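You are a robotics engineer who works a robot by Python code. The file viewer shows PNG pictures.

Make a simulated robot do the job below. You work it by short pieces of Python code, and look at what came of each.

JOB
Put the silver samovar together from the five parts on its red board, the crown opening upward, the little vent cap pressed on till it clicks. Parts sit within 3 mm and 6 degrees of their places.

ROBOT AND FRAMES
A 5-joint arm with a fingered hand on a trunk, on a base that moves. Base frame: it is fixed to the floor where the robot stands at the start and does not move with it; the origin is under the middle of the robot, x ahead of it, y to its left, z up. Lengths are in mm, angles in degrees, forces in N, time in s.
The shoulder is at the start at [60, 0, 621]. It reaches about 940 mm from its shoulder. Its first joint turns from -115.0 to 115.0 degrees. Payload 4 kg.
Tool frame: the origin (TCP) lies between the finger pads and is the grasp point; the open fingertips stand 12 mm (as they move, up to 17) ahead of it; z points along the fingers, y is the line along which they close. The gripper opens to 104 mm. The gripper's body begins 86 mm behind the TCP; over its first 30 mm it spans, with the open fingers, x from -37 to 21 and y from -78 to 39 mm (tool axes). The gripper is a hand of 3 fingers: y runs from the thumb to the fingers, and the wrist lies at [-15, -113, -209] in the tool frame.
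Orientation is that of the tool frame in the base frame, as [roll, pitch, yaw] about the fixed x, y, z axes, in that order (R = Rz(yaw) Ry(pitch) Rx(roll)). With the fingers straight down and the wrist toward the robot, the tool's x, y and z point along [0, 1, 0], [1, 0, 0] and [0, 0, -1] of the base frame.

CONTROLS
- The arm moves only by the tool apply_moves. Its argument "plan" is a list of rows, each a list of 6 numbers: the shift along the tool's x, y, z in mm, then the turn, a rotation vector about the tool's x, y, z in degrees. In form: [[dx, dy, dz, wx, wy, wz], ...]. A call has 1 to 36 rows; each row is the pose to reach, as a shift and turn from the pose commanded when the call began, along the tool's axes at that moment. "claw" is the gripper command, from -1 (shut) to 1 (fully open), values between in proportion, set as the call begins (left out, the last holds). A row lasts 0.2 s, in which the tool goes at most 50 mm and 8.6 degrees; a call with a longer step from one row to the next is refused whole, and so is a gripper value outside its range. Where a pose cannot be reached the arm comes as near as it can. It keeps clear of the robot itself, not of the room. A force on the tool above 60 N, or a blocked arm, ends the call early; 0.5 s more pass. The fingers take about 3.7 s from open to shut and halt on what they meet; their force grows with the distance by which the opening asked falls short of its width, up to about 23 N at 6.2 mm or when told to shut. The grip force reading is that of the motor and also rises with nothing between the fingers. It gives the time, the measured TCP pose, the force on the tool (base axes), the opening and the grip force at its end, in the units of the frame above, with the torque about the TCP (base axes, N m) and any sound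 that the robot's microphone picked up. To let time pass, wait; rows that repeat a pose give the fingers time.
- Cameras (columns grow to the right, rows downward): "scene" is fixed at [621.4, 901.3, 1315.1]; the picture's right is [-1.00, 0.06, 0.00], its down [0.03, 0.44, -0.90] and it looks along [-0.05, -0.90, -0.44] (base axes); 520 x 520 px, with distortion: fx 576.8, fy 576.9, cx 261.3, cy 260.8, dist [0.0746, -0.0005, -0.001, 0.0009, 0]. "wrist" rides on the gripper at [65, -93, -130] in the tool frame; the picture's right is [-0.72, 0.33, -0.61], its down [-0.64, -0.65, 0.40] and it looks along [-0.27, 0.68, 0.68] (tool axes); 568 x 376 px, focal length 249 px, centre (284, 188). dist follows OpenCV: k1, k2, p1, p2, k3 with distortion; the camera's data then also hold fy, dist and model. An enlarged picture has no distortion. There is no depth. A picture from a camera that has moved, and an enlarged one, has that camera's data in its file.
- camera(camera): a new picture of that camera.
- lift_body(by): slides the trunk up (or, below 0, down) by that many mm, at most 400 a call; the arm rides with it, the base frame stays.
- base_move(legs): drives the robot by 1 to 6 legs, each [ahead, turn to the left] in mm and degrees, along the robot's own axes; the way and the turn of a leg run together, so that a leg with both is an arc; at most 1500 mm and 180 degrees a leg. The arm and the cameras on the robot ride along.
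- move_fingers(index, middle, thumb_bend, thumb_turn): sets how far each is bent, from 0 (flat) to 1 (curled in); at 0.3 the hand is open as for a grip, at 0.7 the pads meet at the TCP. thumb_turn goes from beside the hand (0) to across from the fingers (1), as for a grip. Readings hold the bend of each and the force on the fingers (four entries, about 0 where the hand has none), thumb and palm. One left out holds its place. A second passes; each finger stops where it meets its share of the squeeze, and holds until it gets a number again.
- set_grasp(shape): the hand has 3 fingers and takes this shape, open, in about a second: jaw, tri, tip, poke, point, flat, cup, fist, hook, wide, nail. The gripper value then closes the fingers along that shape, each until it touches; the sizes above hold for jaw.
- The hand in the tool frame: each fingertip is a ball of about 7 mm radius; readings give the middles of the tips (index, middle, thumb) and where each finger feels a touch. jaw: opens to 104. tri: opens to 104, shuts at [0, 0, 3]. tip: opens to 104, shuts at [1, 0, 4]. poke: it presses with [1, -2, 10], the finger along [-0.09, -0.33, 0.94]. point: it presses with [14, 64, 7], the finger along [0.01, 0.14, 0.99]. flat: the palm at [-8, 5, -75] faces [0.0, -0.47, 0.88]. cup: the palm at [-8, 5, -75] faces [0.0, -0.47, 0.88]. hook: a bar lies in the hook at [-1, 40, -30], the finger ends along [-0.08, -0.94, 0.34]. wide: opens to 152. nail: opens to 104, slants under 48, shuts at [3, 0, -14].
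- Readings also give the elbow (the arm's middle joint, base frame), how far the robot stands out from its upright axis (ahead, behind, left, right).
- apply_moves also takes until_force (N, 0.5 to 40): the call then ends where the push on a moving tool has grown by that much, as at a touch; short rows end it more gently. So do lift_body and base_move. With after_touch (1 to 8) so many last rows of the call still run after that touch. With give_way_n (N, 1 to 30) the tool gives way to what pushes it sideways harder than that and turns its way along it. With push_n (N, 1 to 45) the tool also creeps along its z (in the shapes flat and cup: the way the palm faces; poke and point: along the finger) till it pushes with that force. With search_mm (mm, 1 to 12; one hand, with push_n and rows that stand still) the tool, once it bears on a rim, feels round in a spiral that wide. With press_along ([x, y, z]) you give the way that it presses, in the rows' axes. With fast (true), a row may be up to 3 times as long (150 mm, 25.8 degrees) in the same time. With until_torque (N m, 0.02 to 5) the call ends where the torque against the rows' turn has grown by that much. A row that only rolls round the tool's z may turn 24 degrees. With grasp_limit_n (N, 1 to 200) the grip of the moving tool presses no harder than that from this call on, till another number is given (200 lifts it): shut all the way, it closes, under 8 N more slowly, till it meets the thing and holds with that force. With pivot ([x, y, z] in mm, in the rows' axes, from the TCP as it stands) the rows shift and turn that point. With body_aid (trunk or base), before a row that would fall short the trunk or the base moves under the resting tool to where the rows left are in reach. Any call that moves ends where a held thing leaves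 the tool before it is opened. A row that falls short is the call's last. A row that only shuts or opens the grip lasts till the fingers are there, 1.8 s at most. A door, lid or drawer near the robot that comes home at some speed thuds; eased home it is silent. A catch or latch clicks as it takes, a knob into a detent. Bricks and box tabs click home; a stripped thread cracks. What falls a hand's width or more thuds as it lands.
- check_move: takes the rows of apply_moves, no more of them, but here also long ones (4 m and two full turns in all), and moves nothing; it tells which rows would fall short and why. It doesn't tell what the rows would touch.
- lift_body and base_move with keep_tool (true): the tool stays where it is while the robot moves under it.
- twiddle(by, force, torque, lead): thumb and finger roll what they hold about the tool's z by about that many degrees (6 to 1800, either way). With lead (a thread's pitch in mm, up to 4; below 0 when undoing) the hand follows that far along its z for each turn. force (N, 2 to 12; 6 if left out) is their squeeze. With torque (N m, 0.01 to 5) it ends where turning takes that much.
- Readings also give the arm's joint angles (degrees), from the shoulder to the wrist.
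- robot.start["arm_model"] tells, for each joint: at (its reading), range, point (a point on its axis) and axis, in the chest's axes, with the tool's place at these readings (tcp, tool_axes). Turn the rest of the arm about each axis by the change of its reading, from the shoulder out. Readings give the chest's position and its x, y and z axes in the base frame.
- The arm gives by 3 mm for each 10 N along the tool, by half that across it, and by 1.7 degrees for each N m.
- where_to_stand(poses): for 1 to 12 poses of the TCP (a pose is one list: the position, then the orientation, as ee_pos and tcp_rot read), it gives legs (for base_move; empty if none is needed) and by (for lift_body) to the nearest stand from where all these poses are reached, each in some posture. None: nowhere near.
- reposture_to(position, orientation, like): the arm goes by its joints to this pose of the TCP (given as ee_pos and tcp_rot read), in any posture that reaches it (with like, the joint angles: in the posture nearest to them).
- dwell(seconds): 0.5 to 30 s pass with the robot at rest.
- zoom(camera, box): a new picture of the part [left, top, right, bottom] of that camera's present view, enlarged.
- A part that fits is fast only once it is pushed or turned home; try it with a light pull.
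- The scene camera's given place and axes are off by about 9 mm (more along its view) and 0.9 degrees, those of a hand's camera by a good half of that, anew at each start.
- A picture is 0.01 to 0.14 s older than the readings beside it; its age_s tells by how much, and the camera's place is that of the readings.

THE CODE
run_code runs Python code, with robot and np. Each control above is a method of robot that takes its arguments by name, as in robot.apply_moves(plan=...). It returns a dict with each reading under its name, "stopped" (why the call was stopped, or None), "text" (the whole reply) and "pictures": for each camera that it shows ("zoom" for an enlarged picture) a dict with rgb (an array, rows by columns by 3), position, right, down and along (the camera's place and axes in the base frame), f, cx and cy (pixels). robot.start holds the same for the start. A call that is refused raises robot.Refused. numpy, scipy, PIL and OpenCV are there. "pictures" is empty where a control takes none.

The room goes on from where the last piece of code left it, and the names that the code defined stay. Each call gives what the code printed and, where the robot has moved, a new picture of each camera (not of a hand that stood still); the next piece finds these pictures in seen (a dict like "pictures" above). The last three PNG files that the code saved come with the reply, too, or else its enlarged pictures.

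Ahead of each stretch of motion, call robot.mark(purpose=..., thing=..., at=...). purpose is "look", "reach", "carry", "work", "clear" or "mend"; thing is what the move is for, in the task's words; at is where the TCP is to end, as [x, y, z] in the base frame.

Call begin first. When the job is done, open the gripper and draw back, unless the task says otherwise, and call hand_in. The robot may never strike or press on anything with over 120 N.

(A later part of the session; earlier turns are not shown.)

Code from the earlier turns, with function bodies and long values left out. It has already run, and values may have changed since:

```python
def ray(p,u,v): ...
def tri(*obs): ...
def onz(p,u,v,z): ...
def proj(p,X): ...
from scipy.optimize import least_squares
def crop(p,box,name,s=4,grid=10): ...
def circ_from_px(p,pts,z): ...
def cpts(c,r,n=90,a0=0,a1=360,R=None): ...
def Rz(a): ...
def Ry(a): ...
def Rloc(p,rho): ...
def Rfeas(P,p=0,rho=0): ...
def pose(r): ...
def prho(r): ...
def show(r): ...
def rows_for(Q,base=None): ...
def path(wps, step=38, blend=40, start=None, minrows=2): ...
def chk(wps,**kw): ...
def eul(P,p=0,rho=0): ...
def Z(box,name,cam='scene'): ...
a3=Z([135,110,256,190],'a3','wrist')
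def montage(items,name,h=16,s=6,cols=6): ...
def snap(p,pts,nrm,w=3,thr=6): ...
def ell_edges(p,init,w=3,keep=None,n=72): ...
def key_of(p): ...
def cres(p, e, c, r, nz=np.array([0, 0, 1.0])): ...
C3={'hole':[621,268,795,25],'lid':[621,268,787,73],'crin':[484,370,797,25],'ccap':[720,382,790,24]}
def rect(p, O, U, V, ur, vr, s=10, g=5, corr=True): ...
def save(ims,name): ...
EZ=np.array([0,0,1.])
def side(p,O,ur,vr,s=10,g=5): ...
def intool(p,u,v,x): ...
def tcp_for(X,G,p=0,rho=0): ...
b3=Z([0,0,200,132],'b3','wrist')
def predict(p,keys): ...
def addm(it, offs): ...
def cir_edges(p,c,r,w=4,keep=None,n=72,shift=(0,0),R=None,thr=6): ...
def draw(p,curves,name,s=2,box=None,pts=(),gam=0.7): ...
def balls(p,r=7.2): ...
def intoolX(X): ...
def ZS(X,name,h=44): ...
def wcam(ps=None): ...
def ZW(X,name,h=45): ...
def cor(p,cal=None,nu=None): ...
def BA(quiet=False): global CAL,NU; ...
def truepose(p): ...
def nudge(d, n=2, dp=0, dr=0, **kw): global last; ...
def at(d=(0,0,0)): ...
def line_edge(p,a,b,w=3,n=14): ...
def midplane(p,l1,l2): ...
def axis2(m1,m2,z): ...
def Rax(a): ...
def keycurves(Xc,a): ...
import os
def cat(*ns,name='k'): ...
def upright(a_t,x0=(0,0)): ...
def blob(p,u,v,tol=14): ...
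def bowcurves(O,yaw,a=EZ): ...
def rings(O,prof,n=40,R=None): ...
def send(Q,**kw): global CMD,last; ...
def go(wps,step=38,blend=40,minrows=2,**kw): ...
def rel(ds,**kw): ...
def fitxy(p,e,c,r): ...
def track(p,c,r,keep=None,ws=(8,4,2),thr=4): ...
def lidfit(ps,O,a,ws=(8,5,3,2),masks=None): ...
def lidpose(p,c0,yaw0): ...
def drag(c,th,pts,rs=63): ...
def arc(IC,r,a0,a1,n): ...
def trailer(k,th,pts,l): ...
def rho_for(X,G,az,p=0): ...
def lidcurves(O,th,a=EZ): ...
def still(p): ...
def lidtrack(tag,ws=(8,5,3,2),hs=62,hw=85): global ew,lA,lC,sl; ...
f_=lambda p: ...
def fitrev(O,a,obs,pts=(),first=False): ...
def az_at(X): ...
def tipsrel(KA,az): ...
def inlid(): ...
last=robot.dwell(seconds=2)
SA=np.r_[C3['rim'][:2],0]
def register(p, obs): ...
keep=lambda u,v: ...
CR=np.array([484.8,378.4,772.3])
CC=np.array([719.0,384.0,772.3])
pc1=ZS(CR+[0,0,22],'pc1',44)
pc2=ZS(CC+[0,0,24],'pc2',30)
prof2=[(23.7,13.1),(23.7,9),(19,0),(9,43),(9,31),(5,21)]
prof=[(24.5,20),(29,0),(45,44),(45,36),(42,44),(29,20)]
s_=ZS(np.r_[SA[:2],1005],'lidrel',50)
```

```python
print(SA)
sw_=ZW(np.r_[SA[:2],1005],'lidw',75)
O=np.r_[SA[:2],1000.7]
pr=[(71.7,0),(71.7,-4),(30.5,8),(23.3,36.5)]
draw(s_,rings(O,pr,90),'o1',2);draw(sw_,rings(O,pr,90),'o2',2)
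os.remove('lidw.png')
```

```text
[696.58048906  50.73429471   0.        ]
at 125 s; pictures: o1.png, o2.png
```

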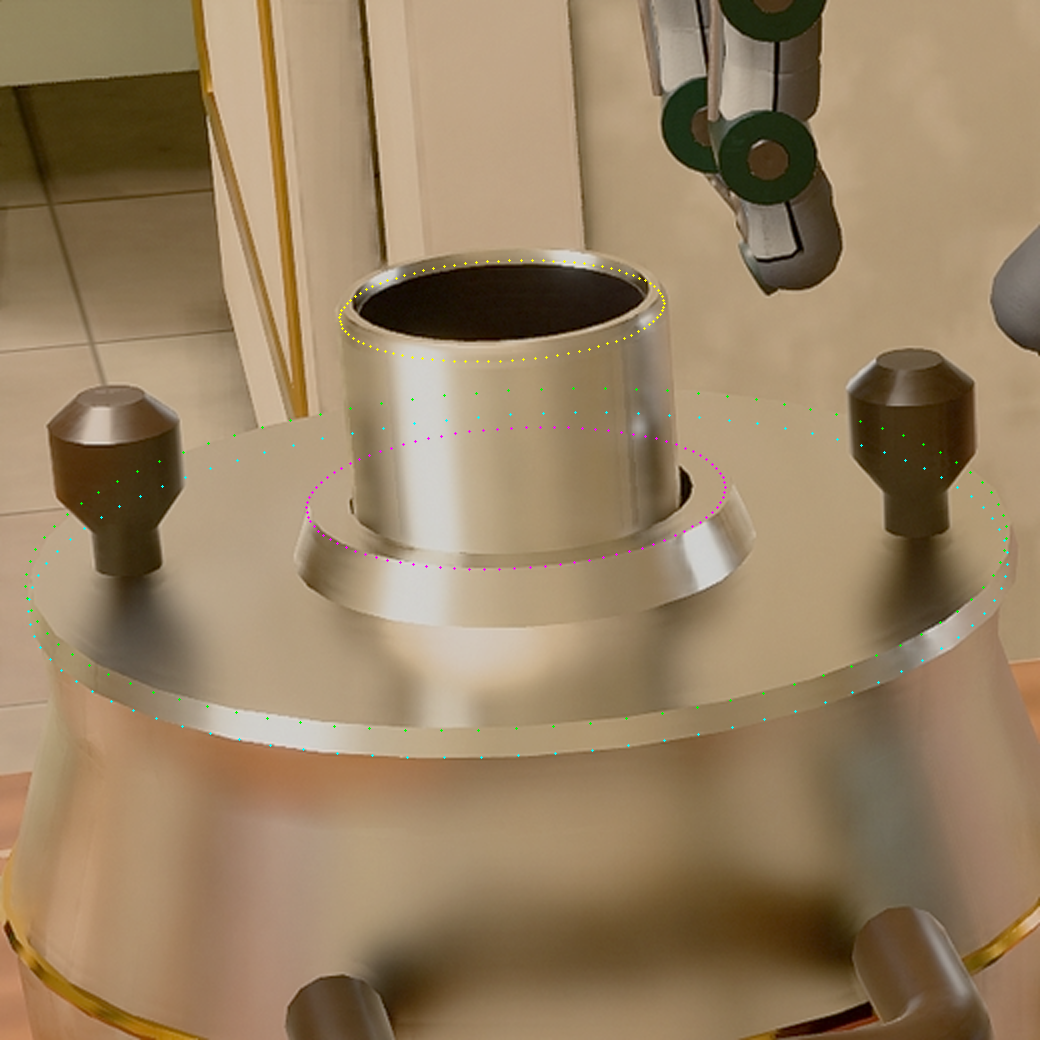

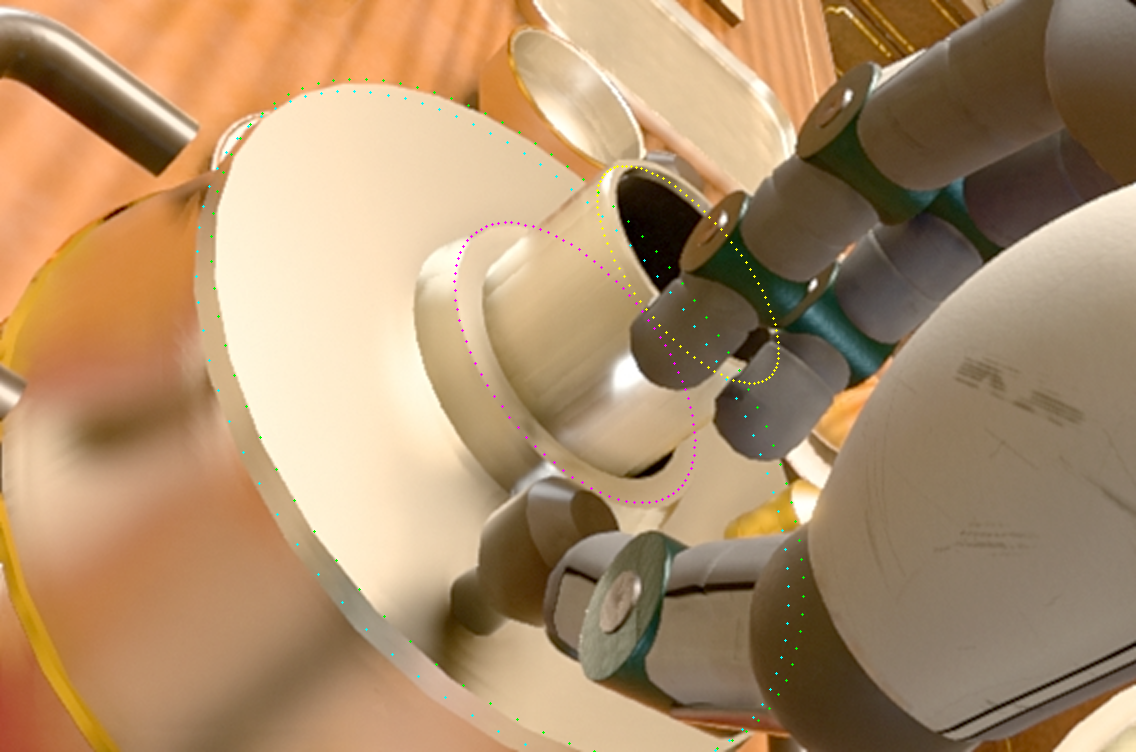

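```python
G=np.array([-2,-0.4,3.3])
wg=tcp_for(CR+[0,0,39],G,-2,0);print(wg)
wh=wg+[0,0,30,0,0]
robot.mark(purpose='reach',thing='crown',at=[float(x) for x in wg[:3]])
wps=[[590,135,1050,-14,-2],wg+[0,0,85,0,0],wh]
chk(wps)
go(wps,step=38,blend=60,claw=1.0)
h_=ZS(CR+[0,0,60],'hs',80);hw=ZW(CR+[0,0,40],'hw',125)
CP=[(24.5,20),(29,0),(45.5,45),(44.5,36)]
draw(h_,rings(CR,CP,90)+balls(h_),'hs',2);draw(hw,rings(CR,CP,90)+balls(hw),'hw',2)
print(intoolX(CR+[0,0,39]))
```

```text
[483.72095096 380.10781834 814.61194953  -2.           0.        ]
15 every row is in reach
{'stopped': None, 't': 128.7, 'ee_pos': [483.3, 380.1, 842.8], 'tcp_rot': [178.2, 0.0, 130.5], 'force': [0.2, 0.0, -0.2], 'wrist_torque': [0.02, 0.0, 0.01], 'opening': 99.0, 'grasp_force': 0.0, 'bend': [0.3, 0.3, 0.33, 0.97], 'finger forces': [0.0, 0.0, 0.0, 0.0, 0.0, 0.0], 'fingertips': [[6.0, 59.2, 2.8], [-11.0, 58.3, 4.1], [-0.2, -59.8, 2.0]], 'joint angles': [-40.3, 28.4, 0.0, 112.4, 0.0, 0.5, 0.0], 'chest position': [0.6, 0.6, 1019.3]}
["joints allow a turn about the tool's z of: [0.0, 0.0]"]
miss [-0.4 -0.  -1.8  0.2 -0.1]
[-2.3 -1.  31.5]
at 129 s; pictures: scene, wrist, hs.png, hw.png
```

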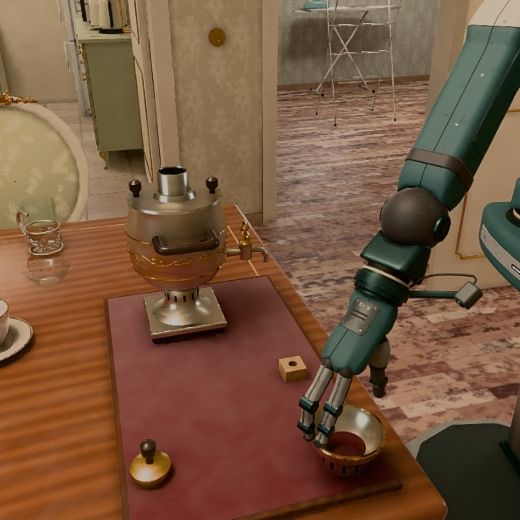

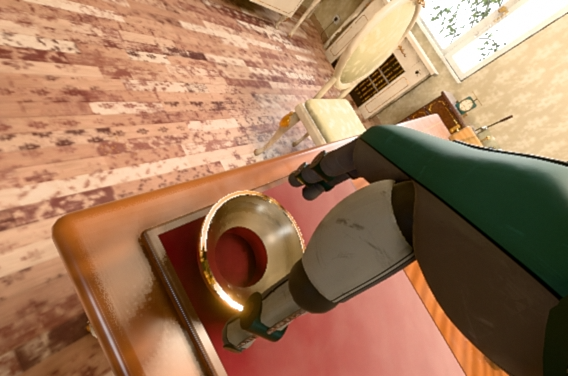

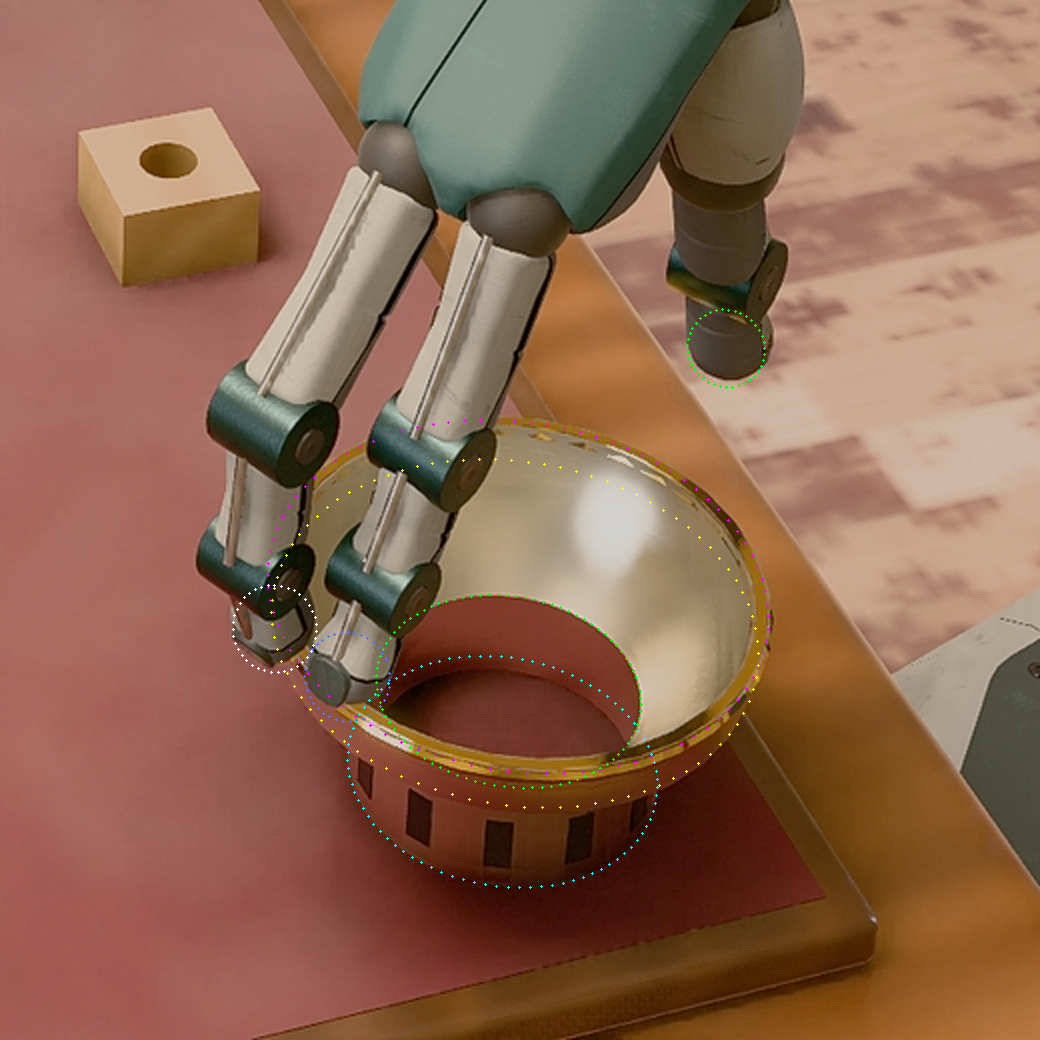

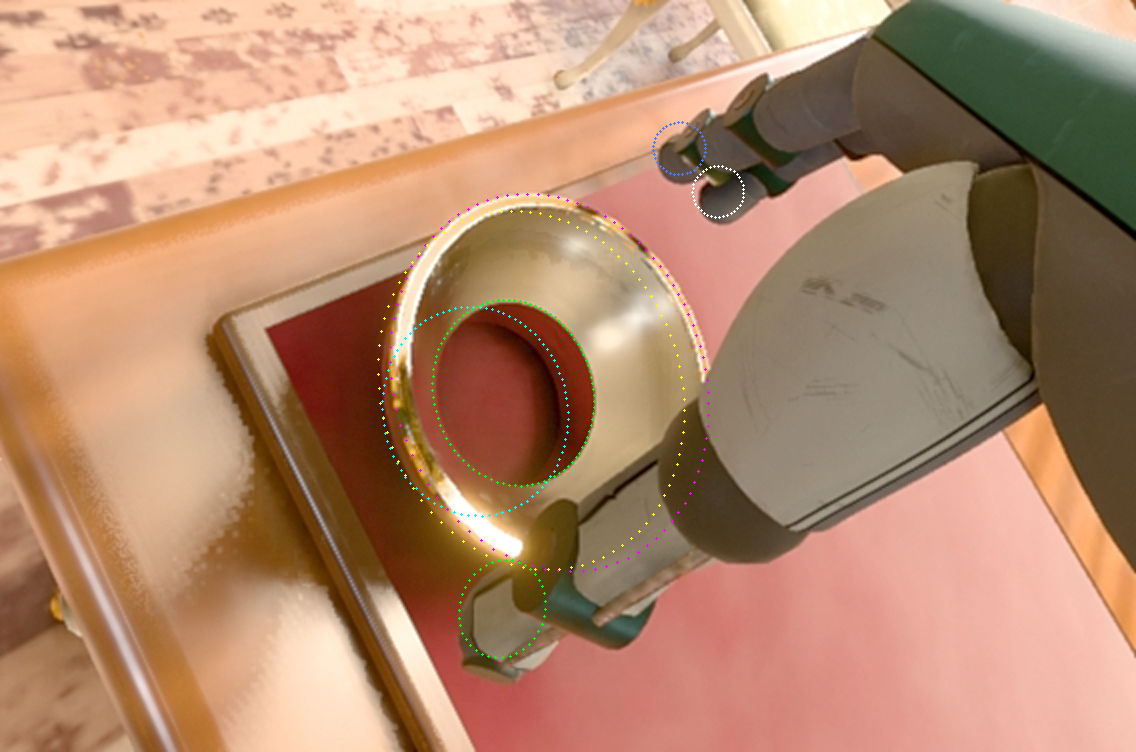

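```python
wg=tcp_for(CR+[0,0,38.5],np.array([-2.3,-0.4,3.3]),-2,0)
robot.mark(purpose='reach',thing='crown',at=[float(x) for x in wg[:3]])
go([wg],step=14)
print(intoolX(CR+[0,0,39]))
if abs(intoolX(CR+[0,0,39])-[-2.3,-0.4,3]).max()<2.5 and max(last['finger forces'])<1:
    rel([(0,0,0)]*2,claw=-1,grasp_limit_n=14)
h_=ZS(CR+[0,0,40],'hs',70);hw=ZW(CR+[0,0,30],'hw',125)
draw(h_,rings(CR,CP,90)+balls(h_),'hs',2);draw(hw,rings(CR,CP,90)+balls(hw),'hw',2)
print(intoolX(CR+[0,0,39]))
```

```text
{'stopped': None, 't': 129.8, 'ee_pos': [483.6, 380.1, 813.5], 'tcp_rot': [178.2, 0.0, 130.5], 'force': [0.6, 0.5, -0.2], 'wrist_torque': [0.0, 0.01, 0.02], 'opening': 99.0, 'grasp_force': 0.0, 'bend': [0.3, 0.3, 0.33, 0.97], 'finger forces': [0.1, 0.1, 0.1, 0.0, 0.0, 0.0], 'fingertips': [[6.0, 59.2, 2.8], [-11.0, 58.3, 4.1], [-0.2, -59.8, 2.0]], 'joint angles': [-40.4, 32.1, 0.0, 112.4, 0.0, -3.4, 0.0], 'chest position': [0.8, 0.8, 1019.3]}
["joints allow a turn about the tool's z of: [0.0, 0.0]"]
miss [ 0.1 -0.2 -0.6  0.2 -0.1]
[-2.1 -0.3  2.2]
{'stopped': None, 't': 131.4, 'ee_pos': [483.6, 380.0, 813.6], 'tcp_rot': [178.2, 0.0, 130.5], 'force': [0.0, -0.2, -0.5], 'wrist_torque': [0.0, 0.0, -0.01], 'opening': 83.5, 'grasp_force': 13.4, 'bend': [0.37, 0.37, 0.39, 0.99], 'finger forces': [10.0, 4.1, 0.1, 0.0, 13.6, 0.1], 'fingertips': [[5.9, 49.7, 3.7], [-11.4, 50.6, 4.1], [0.3, -47.8, 2.4]], 'joint angles': [-40.4, 32.1, 0.0, 112.4, 0.0, -3.4, 0.0], 'chest position': [0.8, 0.7, 1019.3]}
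['mean force: [-0.07, 0.17, -0.06]', 'touch: [[6.3, 46.7, -4.4], [-10.5, 45.0, 3.2], [-1.3, -43.4, -4.5]]', "joints allow a turn about the tool's z of: [0.0, 0.0]"]
miss [ 0.1 -0.3 -0.3  0.1 -0.1]
[-2.  -0.2  2.3]
at 131 s; pictures: scene, wrist, hs.png, hw.png
```

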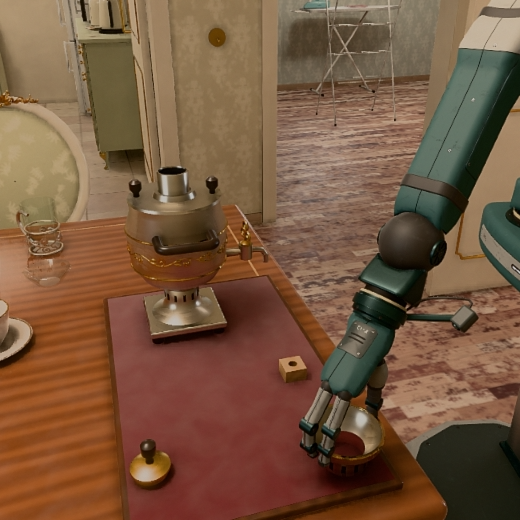

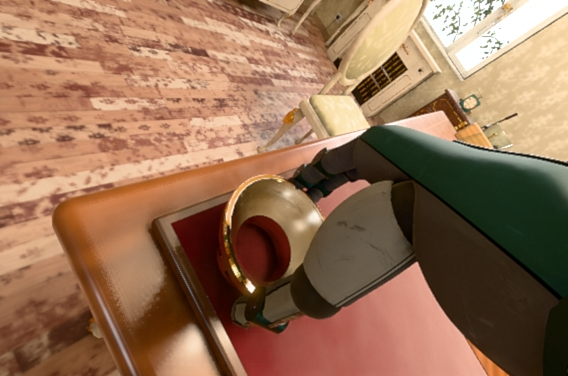

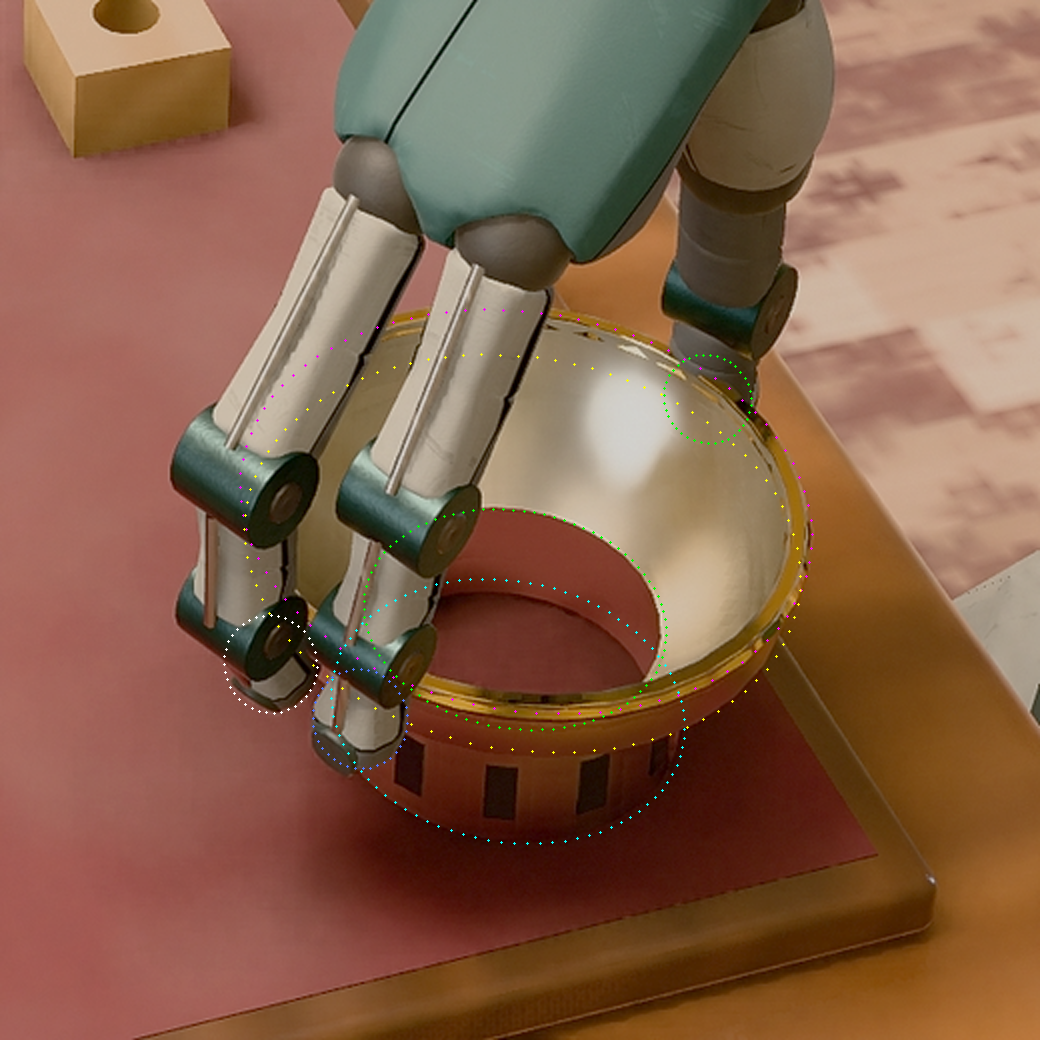

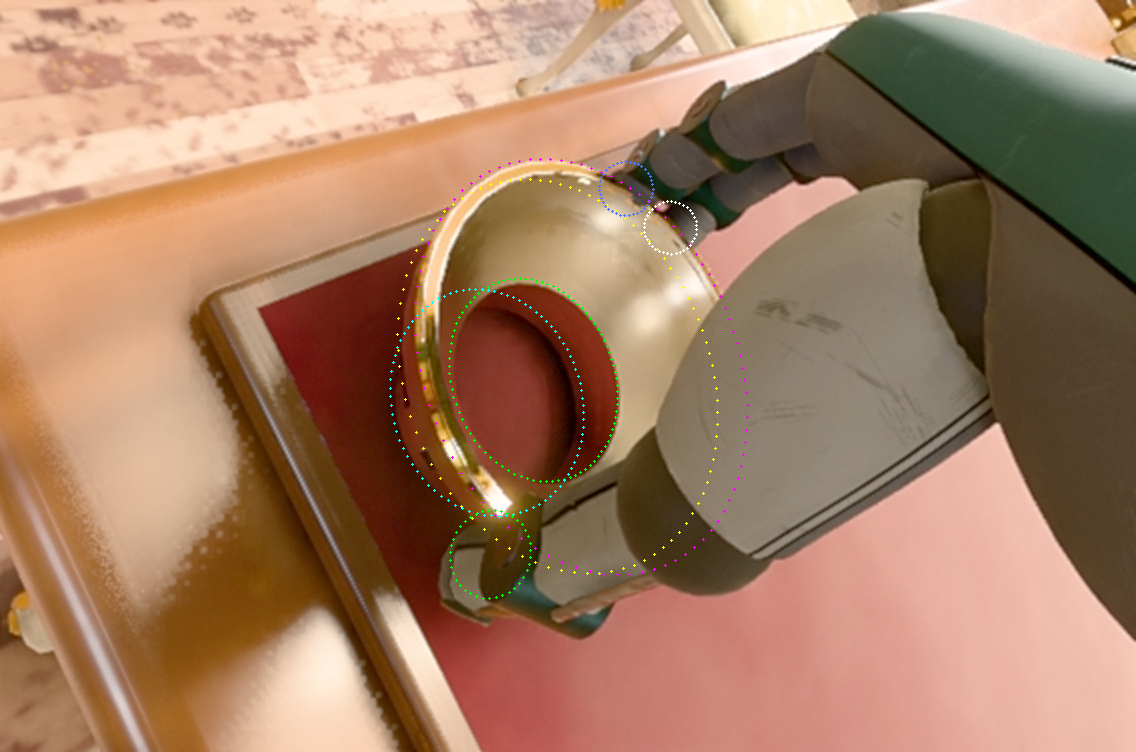

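```python
P_,R_=pose(last);CRt=R_.T@(CR-P_);at_=R_.T@EZ
robot.mark(purpose='carry',thing='crown',at=[696.6,52.0,1050.0])
rel([(0,0,2),(0,0,6),(0,0,12),(0,0,19),(0,0,25)])
P_,R_=pose(last);O=P_+R_@CRt;a=R_@at_
h_=ZS(O+[0,0,25],'hs',55);hw=ZW(O+[0,0,30],'hw',90)
draw(h_,rings(O,CP,90,Rax(a)),'hs',2);draw(hw,rings(O,CP,90,Rax(a)),'hw',2)
print(O,a)
```

```text
{'stopped': None, 't': 132.7, 'ee_pos': [484.7, 381.8, 838.3], 'tcp_rot': [178.1, -0.1, 130.5], 'force': [-0.9, 0.4, -0.9], 'wrist_torque': [-0.05, -0.02, -0.02], 'opening': 84.1, 'grasp_force': 13.9, 'bend': [0.37, 0.37, 0.39, 0.99], 'finger forces': [10.1, 4.1, 0.0, 0.1, 13.6, 0.0], 'fingertips': [[5.9, 49.7, 3.7], [-11.4, 50.6, 4.1], [0.3, -47.8, 2.4]], 'joint angles': [-40.5, 29.1, 0.0, 112.1, 0.0, -0.1, 0.1], 'chest position': [0.8, 0.8, 1019.3]}
['touch: [[6.3, 45.9, -4.2], [-9.9, 46.2, 3.3], [-0.4, -43.9, -4.5]]', "joints allow a turn about the tool's z of: [0.0, 0.0]"]
miss [ 1.1  1.6 -0.5 -0.   0.1]
[485.90799607 380.30162783 796.99642114] [-0.00019366 -0.00246066  0.99999695]
at 133 s; pictures: scene, wrist, hs.png, hw.png
```

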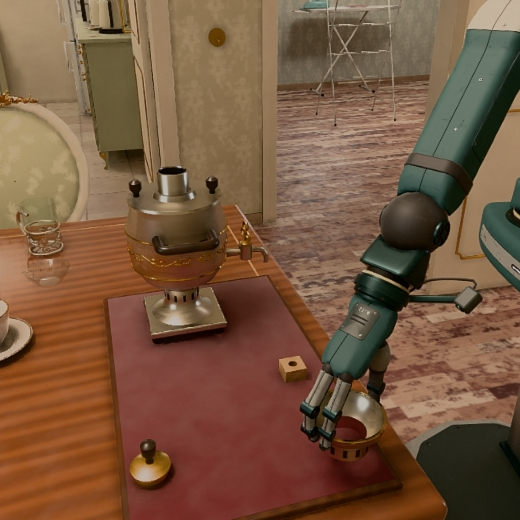

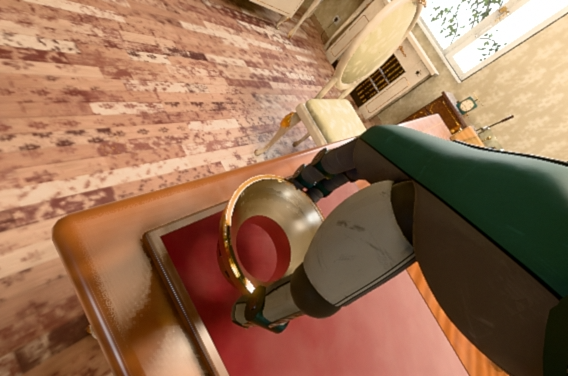

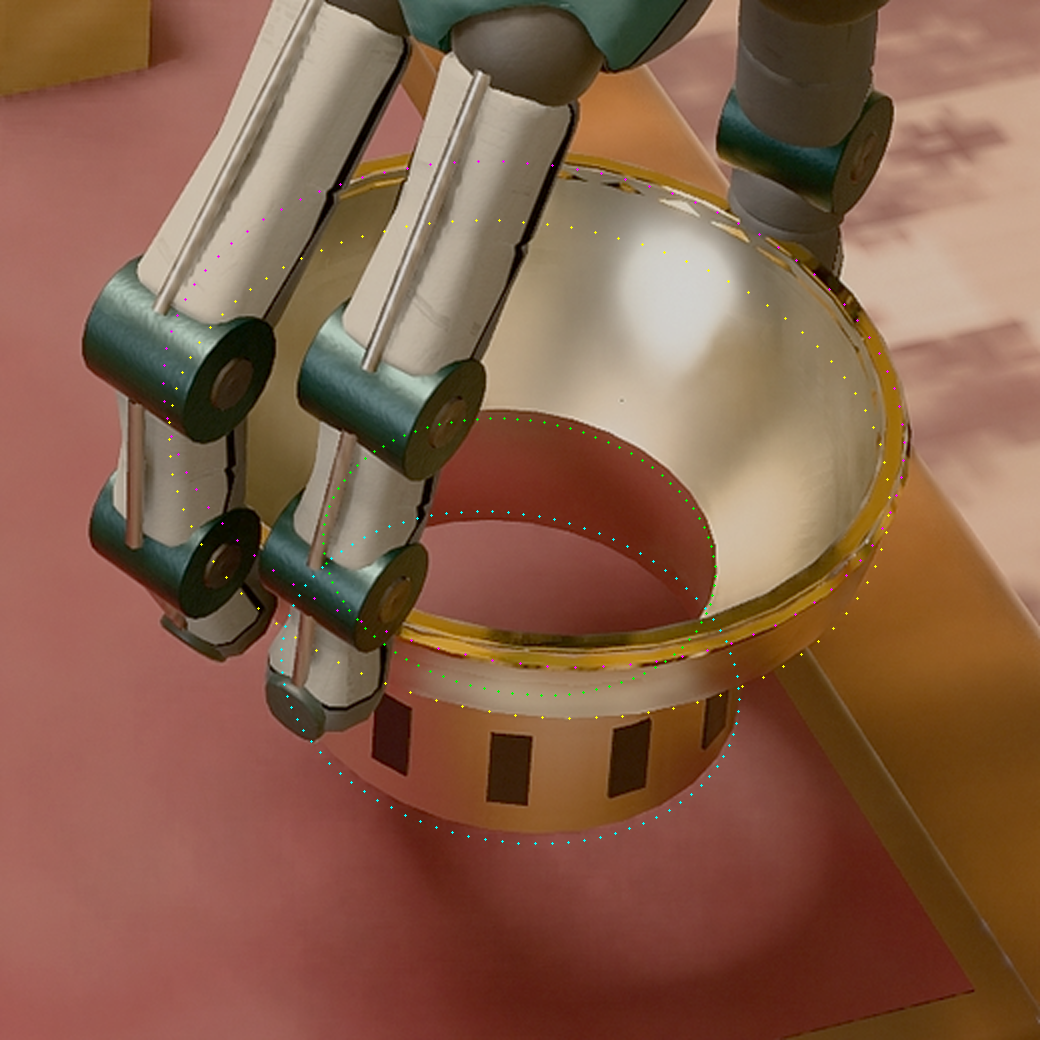

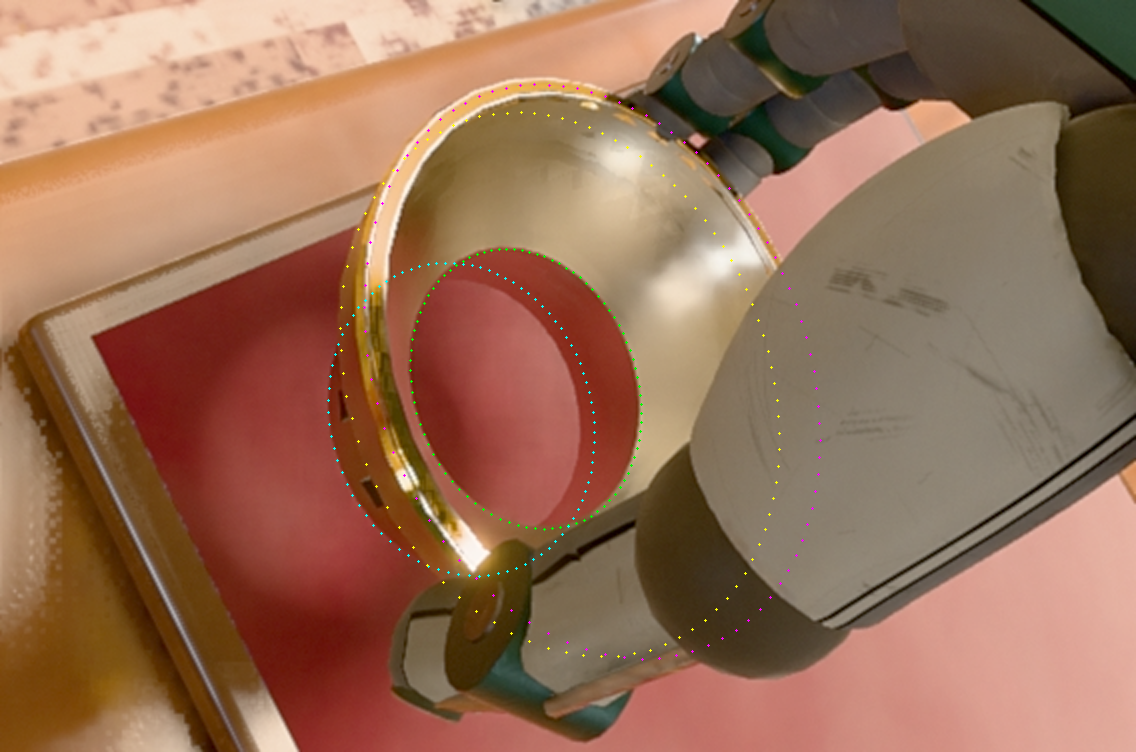

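```python
pr_=upright(at_);print(pr_)
def wc(x,y,z):return tcp_for([x,y,z],CRt,*pr_)
wps=[wc(492,372,870),wc(635,160,1078),wc(SA[0],SA[1],1078),wc(SA[0],SA[1],1047)]
chk(wps)
robot.mark(purpose='carry',thing='crown',at=[float(x) for x in wc(SA[0],SA[1],1008.7)[:3]])
go(wps,step=36,blend=70)
P_,R_=pose(last);O=P_+R_@CRt;a=R_@at_
h_=ZS(O+[0,0,5],'hs',50);hw=ZW(O+[0,0,10],'hw',90)
CH=rings(np.r_[SA[:2],1000.7],[(71.7,0),(30.5,8),(23.3,36.5)],90)
draw(h_,rings(O,CP,90,Rax(a))+[np.vstack(CH)],'hs',2);draw(hw,rings(O,CP,90,Rax(a))+[np.vstack(CH)],'hw',2)
print(O,a)
```

```text
[-1.8  0. ]
17 every row is in reach
{'stopped': None, 't': 136.7, 'ee_pos': [695.3, 50.2, 1088.1], 'tcp_rot': [178.4, 0.2, 93.4], 'force': [0.1, -0.8, -0.4], 'wrist_torque': [0.02, 0.02, 0.0], 'opening': 84.1, 'grasp_force': 14.2, 'bend': [0.37, 0.37, 0.39, 0.99], 'finger forces': [10.2, 4.3, 0.0, 0.1, 13.7, 0.1], 'fingertips': [[5.9, 49.7, 3.7], [-11.4, 50.6, 4.1], [0.3, -47.8, 2.4]], 'joint angles': [-3.3, 22.1, 0.0, 78.1, 0.0, 41.1, -0.3], 'chest position': [0.8, 0.6, 1019.3]}
['touch: [[6.0, 46.1, -4.5], [-9.8, 45.0, 2.4], [-0.6, -43.9, -5.2]]', "joints allow a turn about the tool's z of: [0.0, 0.0]"]
miss [-1.3 -2.5 -0.2  0.2 -0.3]
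[ 695.15660753   48.04757074 1046.80791254] [0.00327749 0.0036915  0.99998782]
at 137 s; pictures: scene, wrist, hs.png, hw.png
```

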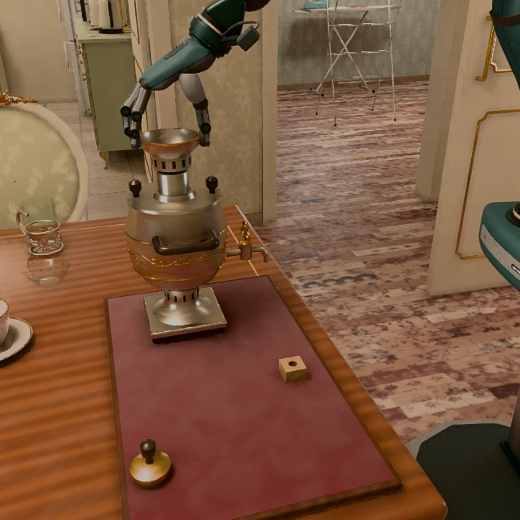

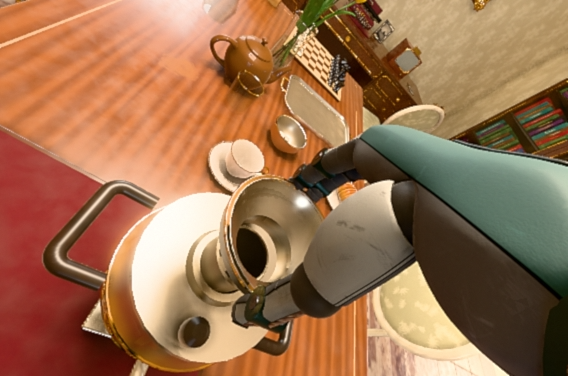

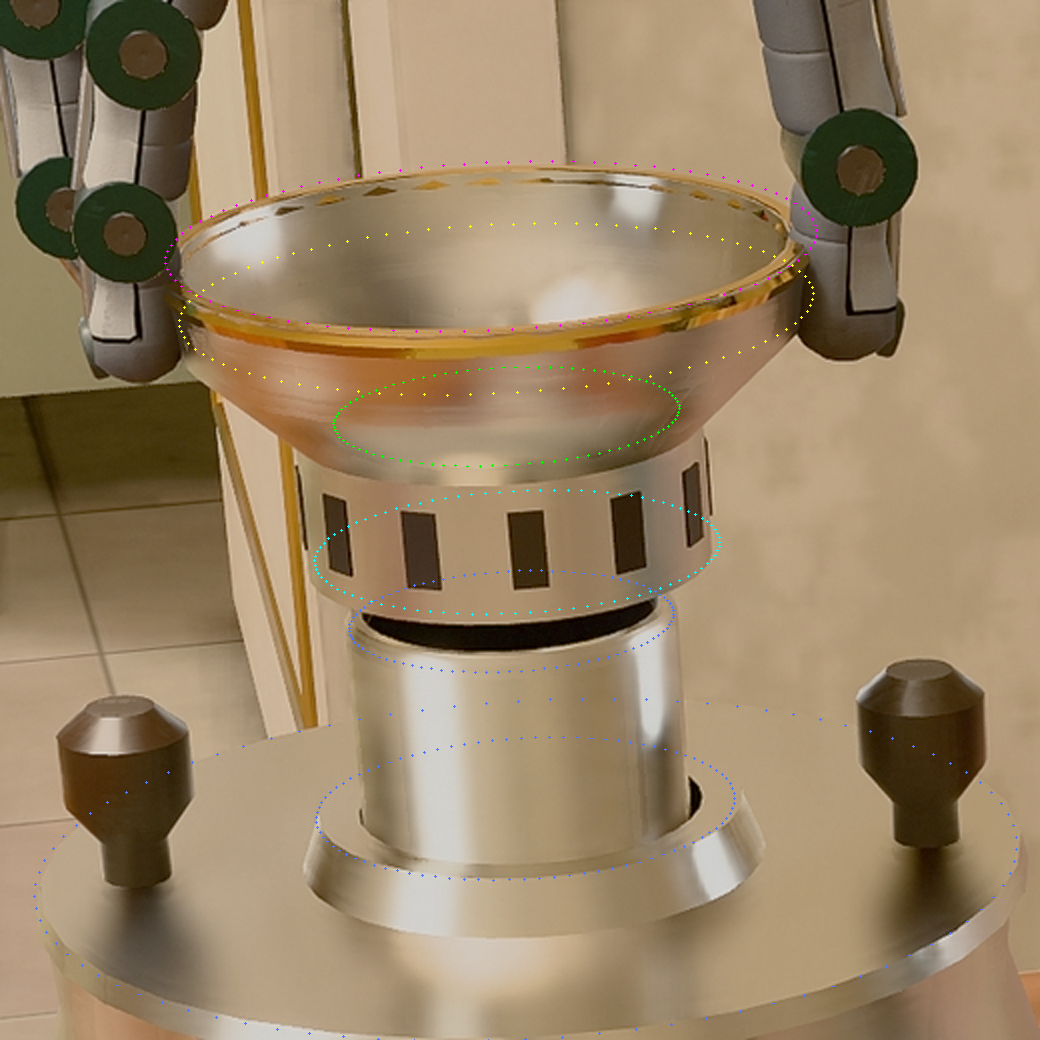

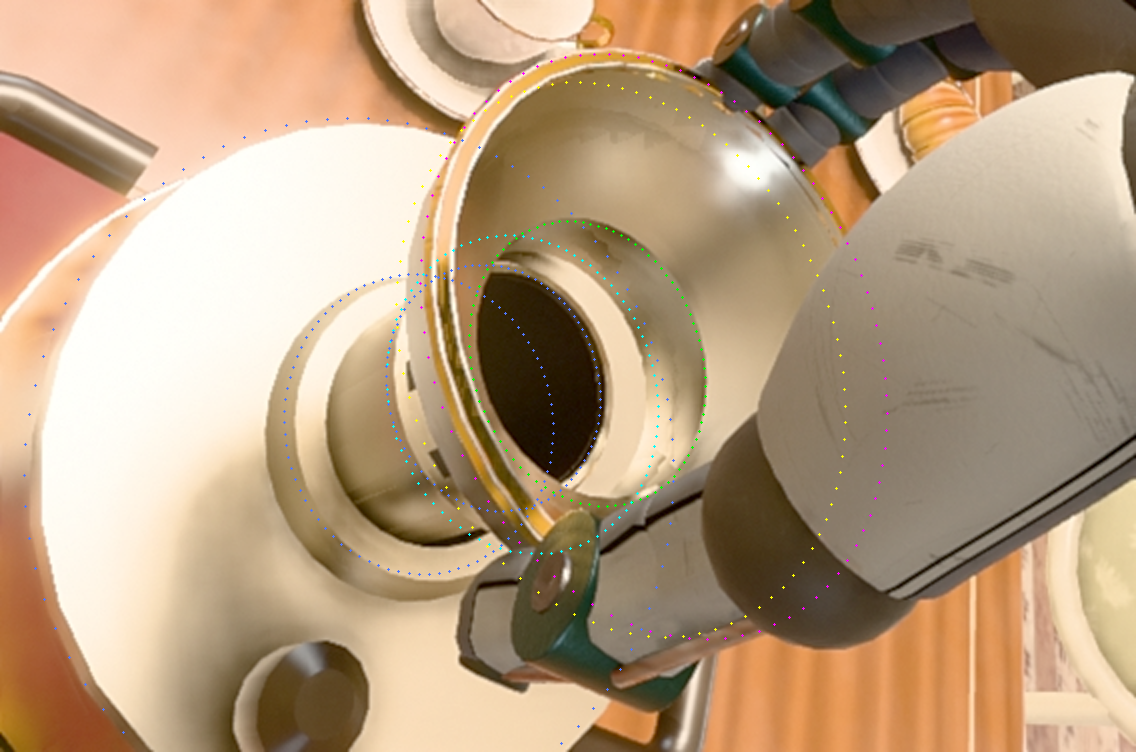

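```python
LO=np.r_[SA[0]-0.6,SA[1],1000.7]
# lid pose from the scene picture and the earlier wrist picture
k1=lambda u,v:(u<200 and v>55)
e1_=cir_edges(hw,LO,71.7,9,k1,n=120,thr=5)
k2=lambda u,v:(u<195 and v>150)
e2_=cir_edges(hw,LO,33.5,5,k2,n=120,shift=(5,1),thr=5)
k3=lambda u,v:(u>250 and v<238)
e3_=cir_edges(hw,np.r_[SA[:2],1037.2],19.5,12,k3,n=120,shift=(6,0),thr=10)
draw(hw,rings(LO,[(71.7,0),(33.5,0)],90)+rings(np.r_[SA[:2],1037.2],[(19.5,0)],90),'o1',2,pts=np.vstack([e1_,e2_,e3_]))
print({k:v for k,v in C3.items()})
```

```text
{'hole': array([620.86421673, 272.18360721, 792.38677331,  24.85503172]), 'lid': array([620.86709935, 272.1683866 , 784.42743081,  71.71020147]), 'crin': array([484.75818372, 378.38960956, 792.30199595,  24.46800528]), 'ccap': array([718.98606845, 384.01671995, 785.37297072,  23.66425822]), 'foot': array([696.59089488,  50.72555995, 796.22878293,  51.79080286]), 'tap': array([587.43063517,  27.16715522, 902.08743897,  11.96686738]), 'rim': array([696.58048906,  50.73429471, 996.69841778,  65.46476724]), 'flange': array([675.3374644 , 283.97418611, 788.44257865,   8.99416389])}
at 137 s; pictures: o1.png
```

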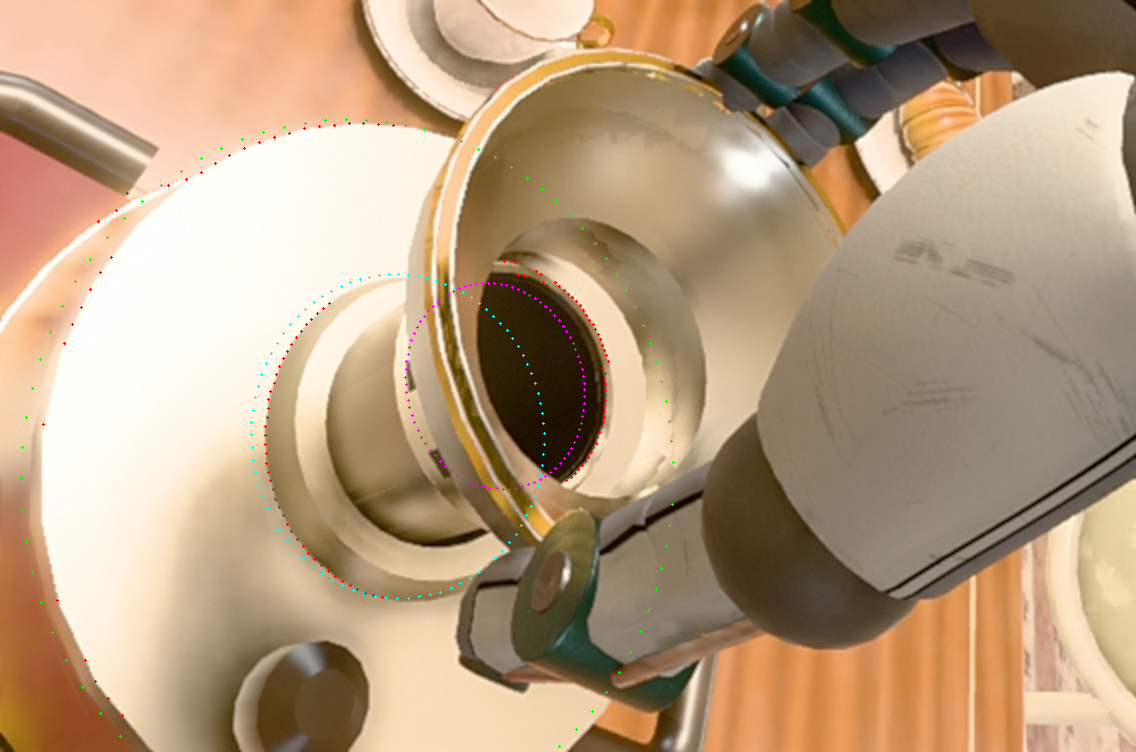

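```python
e1_=e1_[e1_[:,1]<230]
e4_=cir_edges(hw,O+a*20,24.5,3,lambda u,v:u>262 and v<232,n=120,thr=4)
e5_=cir_edges(hw,O,24.5,4,lambda u,v:u>265 and v<225,n=120,thr=4)
e6_=cir_edges(hw,LO+[0,0,8],30.5,4,k2,n=120,shift=(5,1),thr=5)
e7_=cir_edges(hw,LO+[0,0,8],24.9,4,k2,n=120,shift=(5,1),thr=5)
f1_=cir_edges(h_,O,29,5,lambda u,v:v>285,n=120,shift=(-3,4),thr=4)
f2_=cir_edges(h_,O+a*20,29,4,lambda u,v:v>222,n=120,shift=(-3,4),thr=2)
f3_=cir_edges(h_,LO,71.7,3,lambda u,v:v>465,n=120,thr=3)
f4_=cir_edges(h_,LO+[0,0,8],30.5,3,lambda u,v:v>408,n=120,thr=3)
draw(hw,[],'o1',2,pts=np.vstack([e1_,e3_,e4_,e5_,e6_,e7_]));draw(h_,[],'o2',2,pts=np.vstack([f1_,f2_,f3_,f4_]))
kk=key_of(hw)
def fj(x,rc=22.5):
    q=cor(hw,nu={kk:x[:6]});s=cor(h_);L=np.r_[x[6:8],1000.7];C=x[8:11];ax=np.r_[x[11:13],1];ax/=np.linalg.norm(ax)
    return np.concatenate([cres(q,e1_,L,71.7),cres(q,e6_,L+8*EZ,30.5),cres(q,e7_,L+8*EZ,24.9),0.5*cres(q,e3_,np.r_[SA[:2],1038.4],rc),
      cres(q,e4_,C+20*ax,24.5,ax),cres(q,e5_,C,24.5,ax),cres(s,f1_,C,29,ax),cres(s,f2_,C+20*ax,29,ax),cres(s,f3_,L,71.7),cres(s,f4_,L+8*EZ,30.5),x[:6]/[1.5,1.5,1.5,.2,.2,.2]])
for rc in (21.5,22.5,23.3):
    s=least_squares(fj,np.r_[np.zeros(6),LO[:2],O,0,0],loss='soft_l1',args=(rc,));print(rc,s.x.round(3),np.median(np.abs(s.fun)).round(2),s.cost)
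```

```text
21.5 [  -0.51     0.086    1.051    0.001   -1.774    0.105  695.855   49.898  696.19    48.618 1045.491    0.007    0.004] 0.36 136.60520740258045
22.5 [  -0.384   -0.084   -0.192   -0.022   -1.227    0.102  695.906   49.755  696.447   48.3   1045.518    0.004    0.008] 0.41 123.84954108894831
23.3 [  -0.449   -0.298   -1.202   -0.058   -0.677    0.076  695.953   49.678  696.594   48.174 1045.59     0.001    0.012] 0.45 127.45501926227635
at 137 s; pictures: o1.png, o2.png
```

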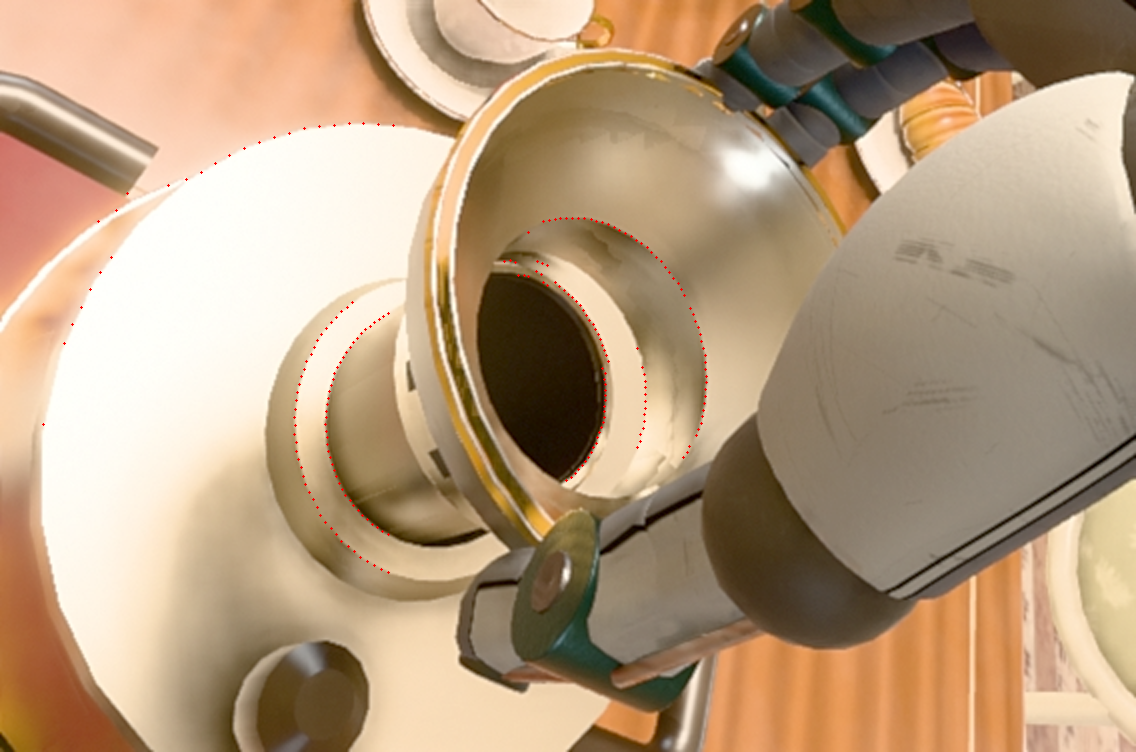

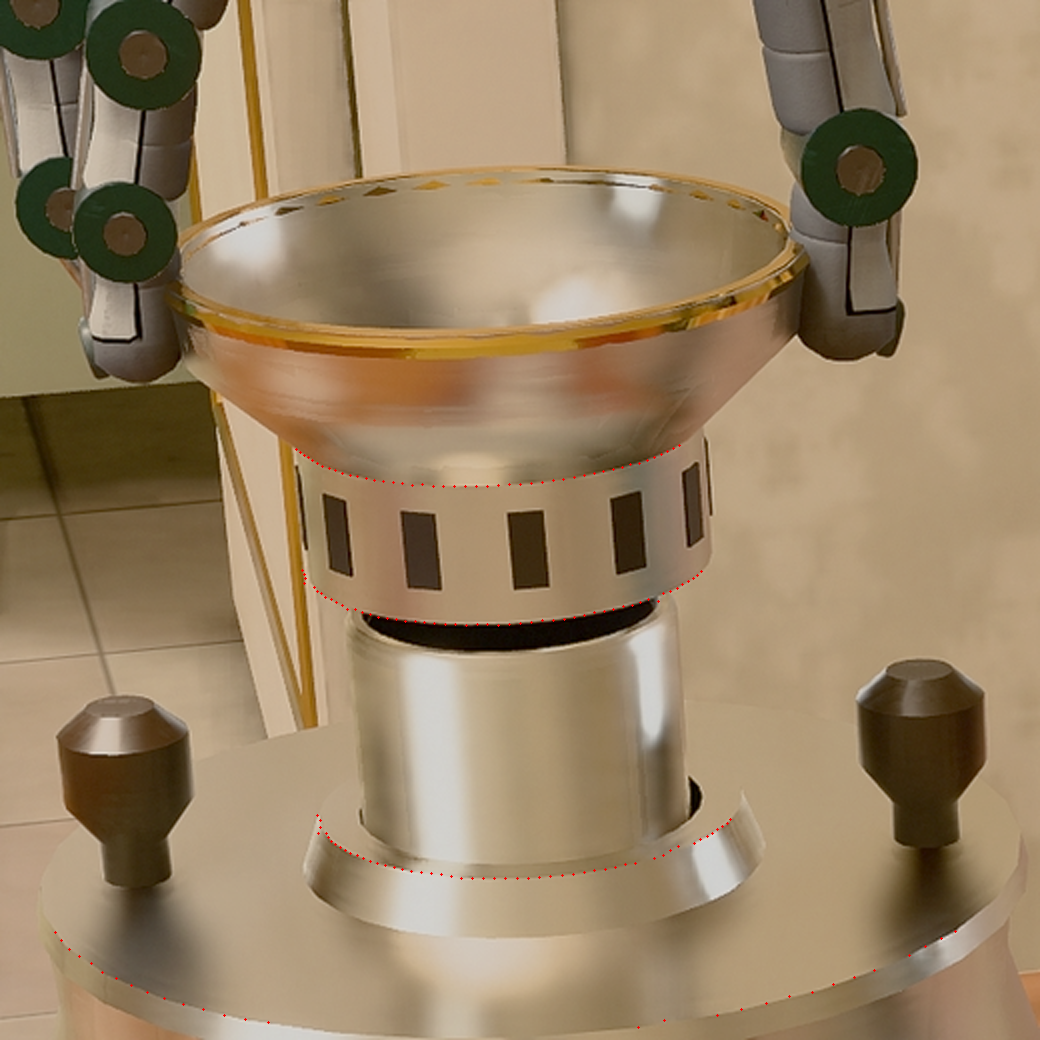

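```python
e5g=e5_[e5_[:,1]>160];e3g=e3_[e3_[:,1]>150];f1g=f1_[f1_[:,0]>160]
def fj(x,rc=22.5,w7=1):
    q=cor(hw,nu={kk:np.r_[x[:3],0,0,0]});s=cor(h_);L=np.r_[x[3:5],1000.7];C=x[5:8];ax=np.r_[x[8:10],1];ax/=np.linalg.norm(ax)
    return [cres(q,e1_,L,71.7),cres(q,e6_,L+8*EZ,x[10]),w7*cres(q,e7_,L+8*EZ,24.9),0.5*cres(q,e3g,np.r_[SA[:2],1038.4],rc),
      cres(q,e4_,C+20*ax,24.5,ax),cres(q,e5g,C,24.5,ax),cres(s,f1g,C,29,ax),cres(s,f2_,C+20*ax,29,ax),cres(s,f3_,L,71.7),cres(s,f4_,L+8*EZ,x[10])]
for rc in (21,22,23):
    s=least_squares(lambda x:np.concatenate(fj(x,rc)),np.r_[np.zeros(3),LO[:2],O,0,0,30.5],loss='soft_l1');print(rc,s.x.round(3),np.median(np.abs(s.fun)).round(2),s.cost,[np.median(r).round(2) for r in fj(s.x,rc)])
zc=ZW(np.r_[SA[:2],1038.],'zc',36)
```

```text
21 [  -1.785   -0.083   -0.799  695.84    49.675  695.61    49.069 1045.697    0.016    0.006   30.913] 0.27 102.79293679506137 [np.float64(-0.03), np.float64(0.06), np.float64(-0.03), np.float64(0.58), np.float64(-0.39), np.float64(1.26), np.float64(-0.1), np.float64(-0.05), np.float64(-0.29), np.float64(-0.11)]
22 [  -1.393   -0.083   -1.386  695.857   49.506  695.896   48.644 1045.647    0.012    0.009   30.947] 0.24 86.98806110934581 [np.float64(0.14), np.float64(-0.02), np.float64(-0.11), np.float64(0.01), np.float64(-0.32), np.float64(1.16), np.float64(-0.0), np.float64(-0.11), np.float64(-0.08), np.float64(0.04)]
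23 [  -1.026   -0.101   -1.919  695.884   49.358  696.179   48.249 1045.6      0.008    0.012   30.972] 0.28 87.69873300469641 [np.float64(0.31), np.float64(-0.12), np.float64(-0.28), np.float64(-0.6), np.float64(-0.25), np.float64(0.99), np.float64(0.11), np.float64(-0.08), np.float64(0.08), np.float64(0.16)]
at 137 s; pictures: zc.png
```

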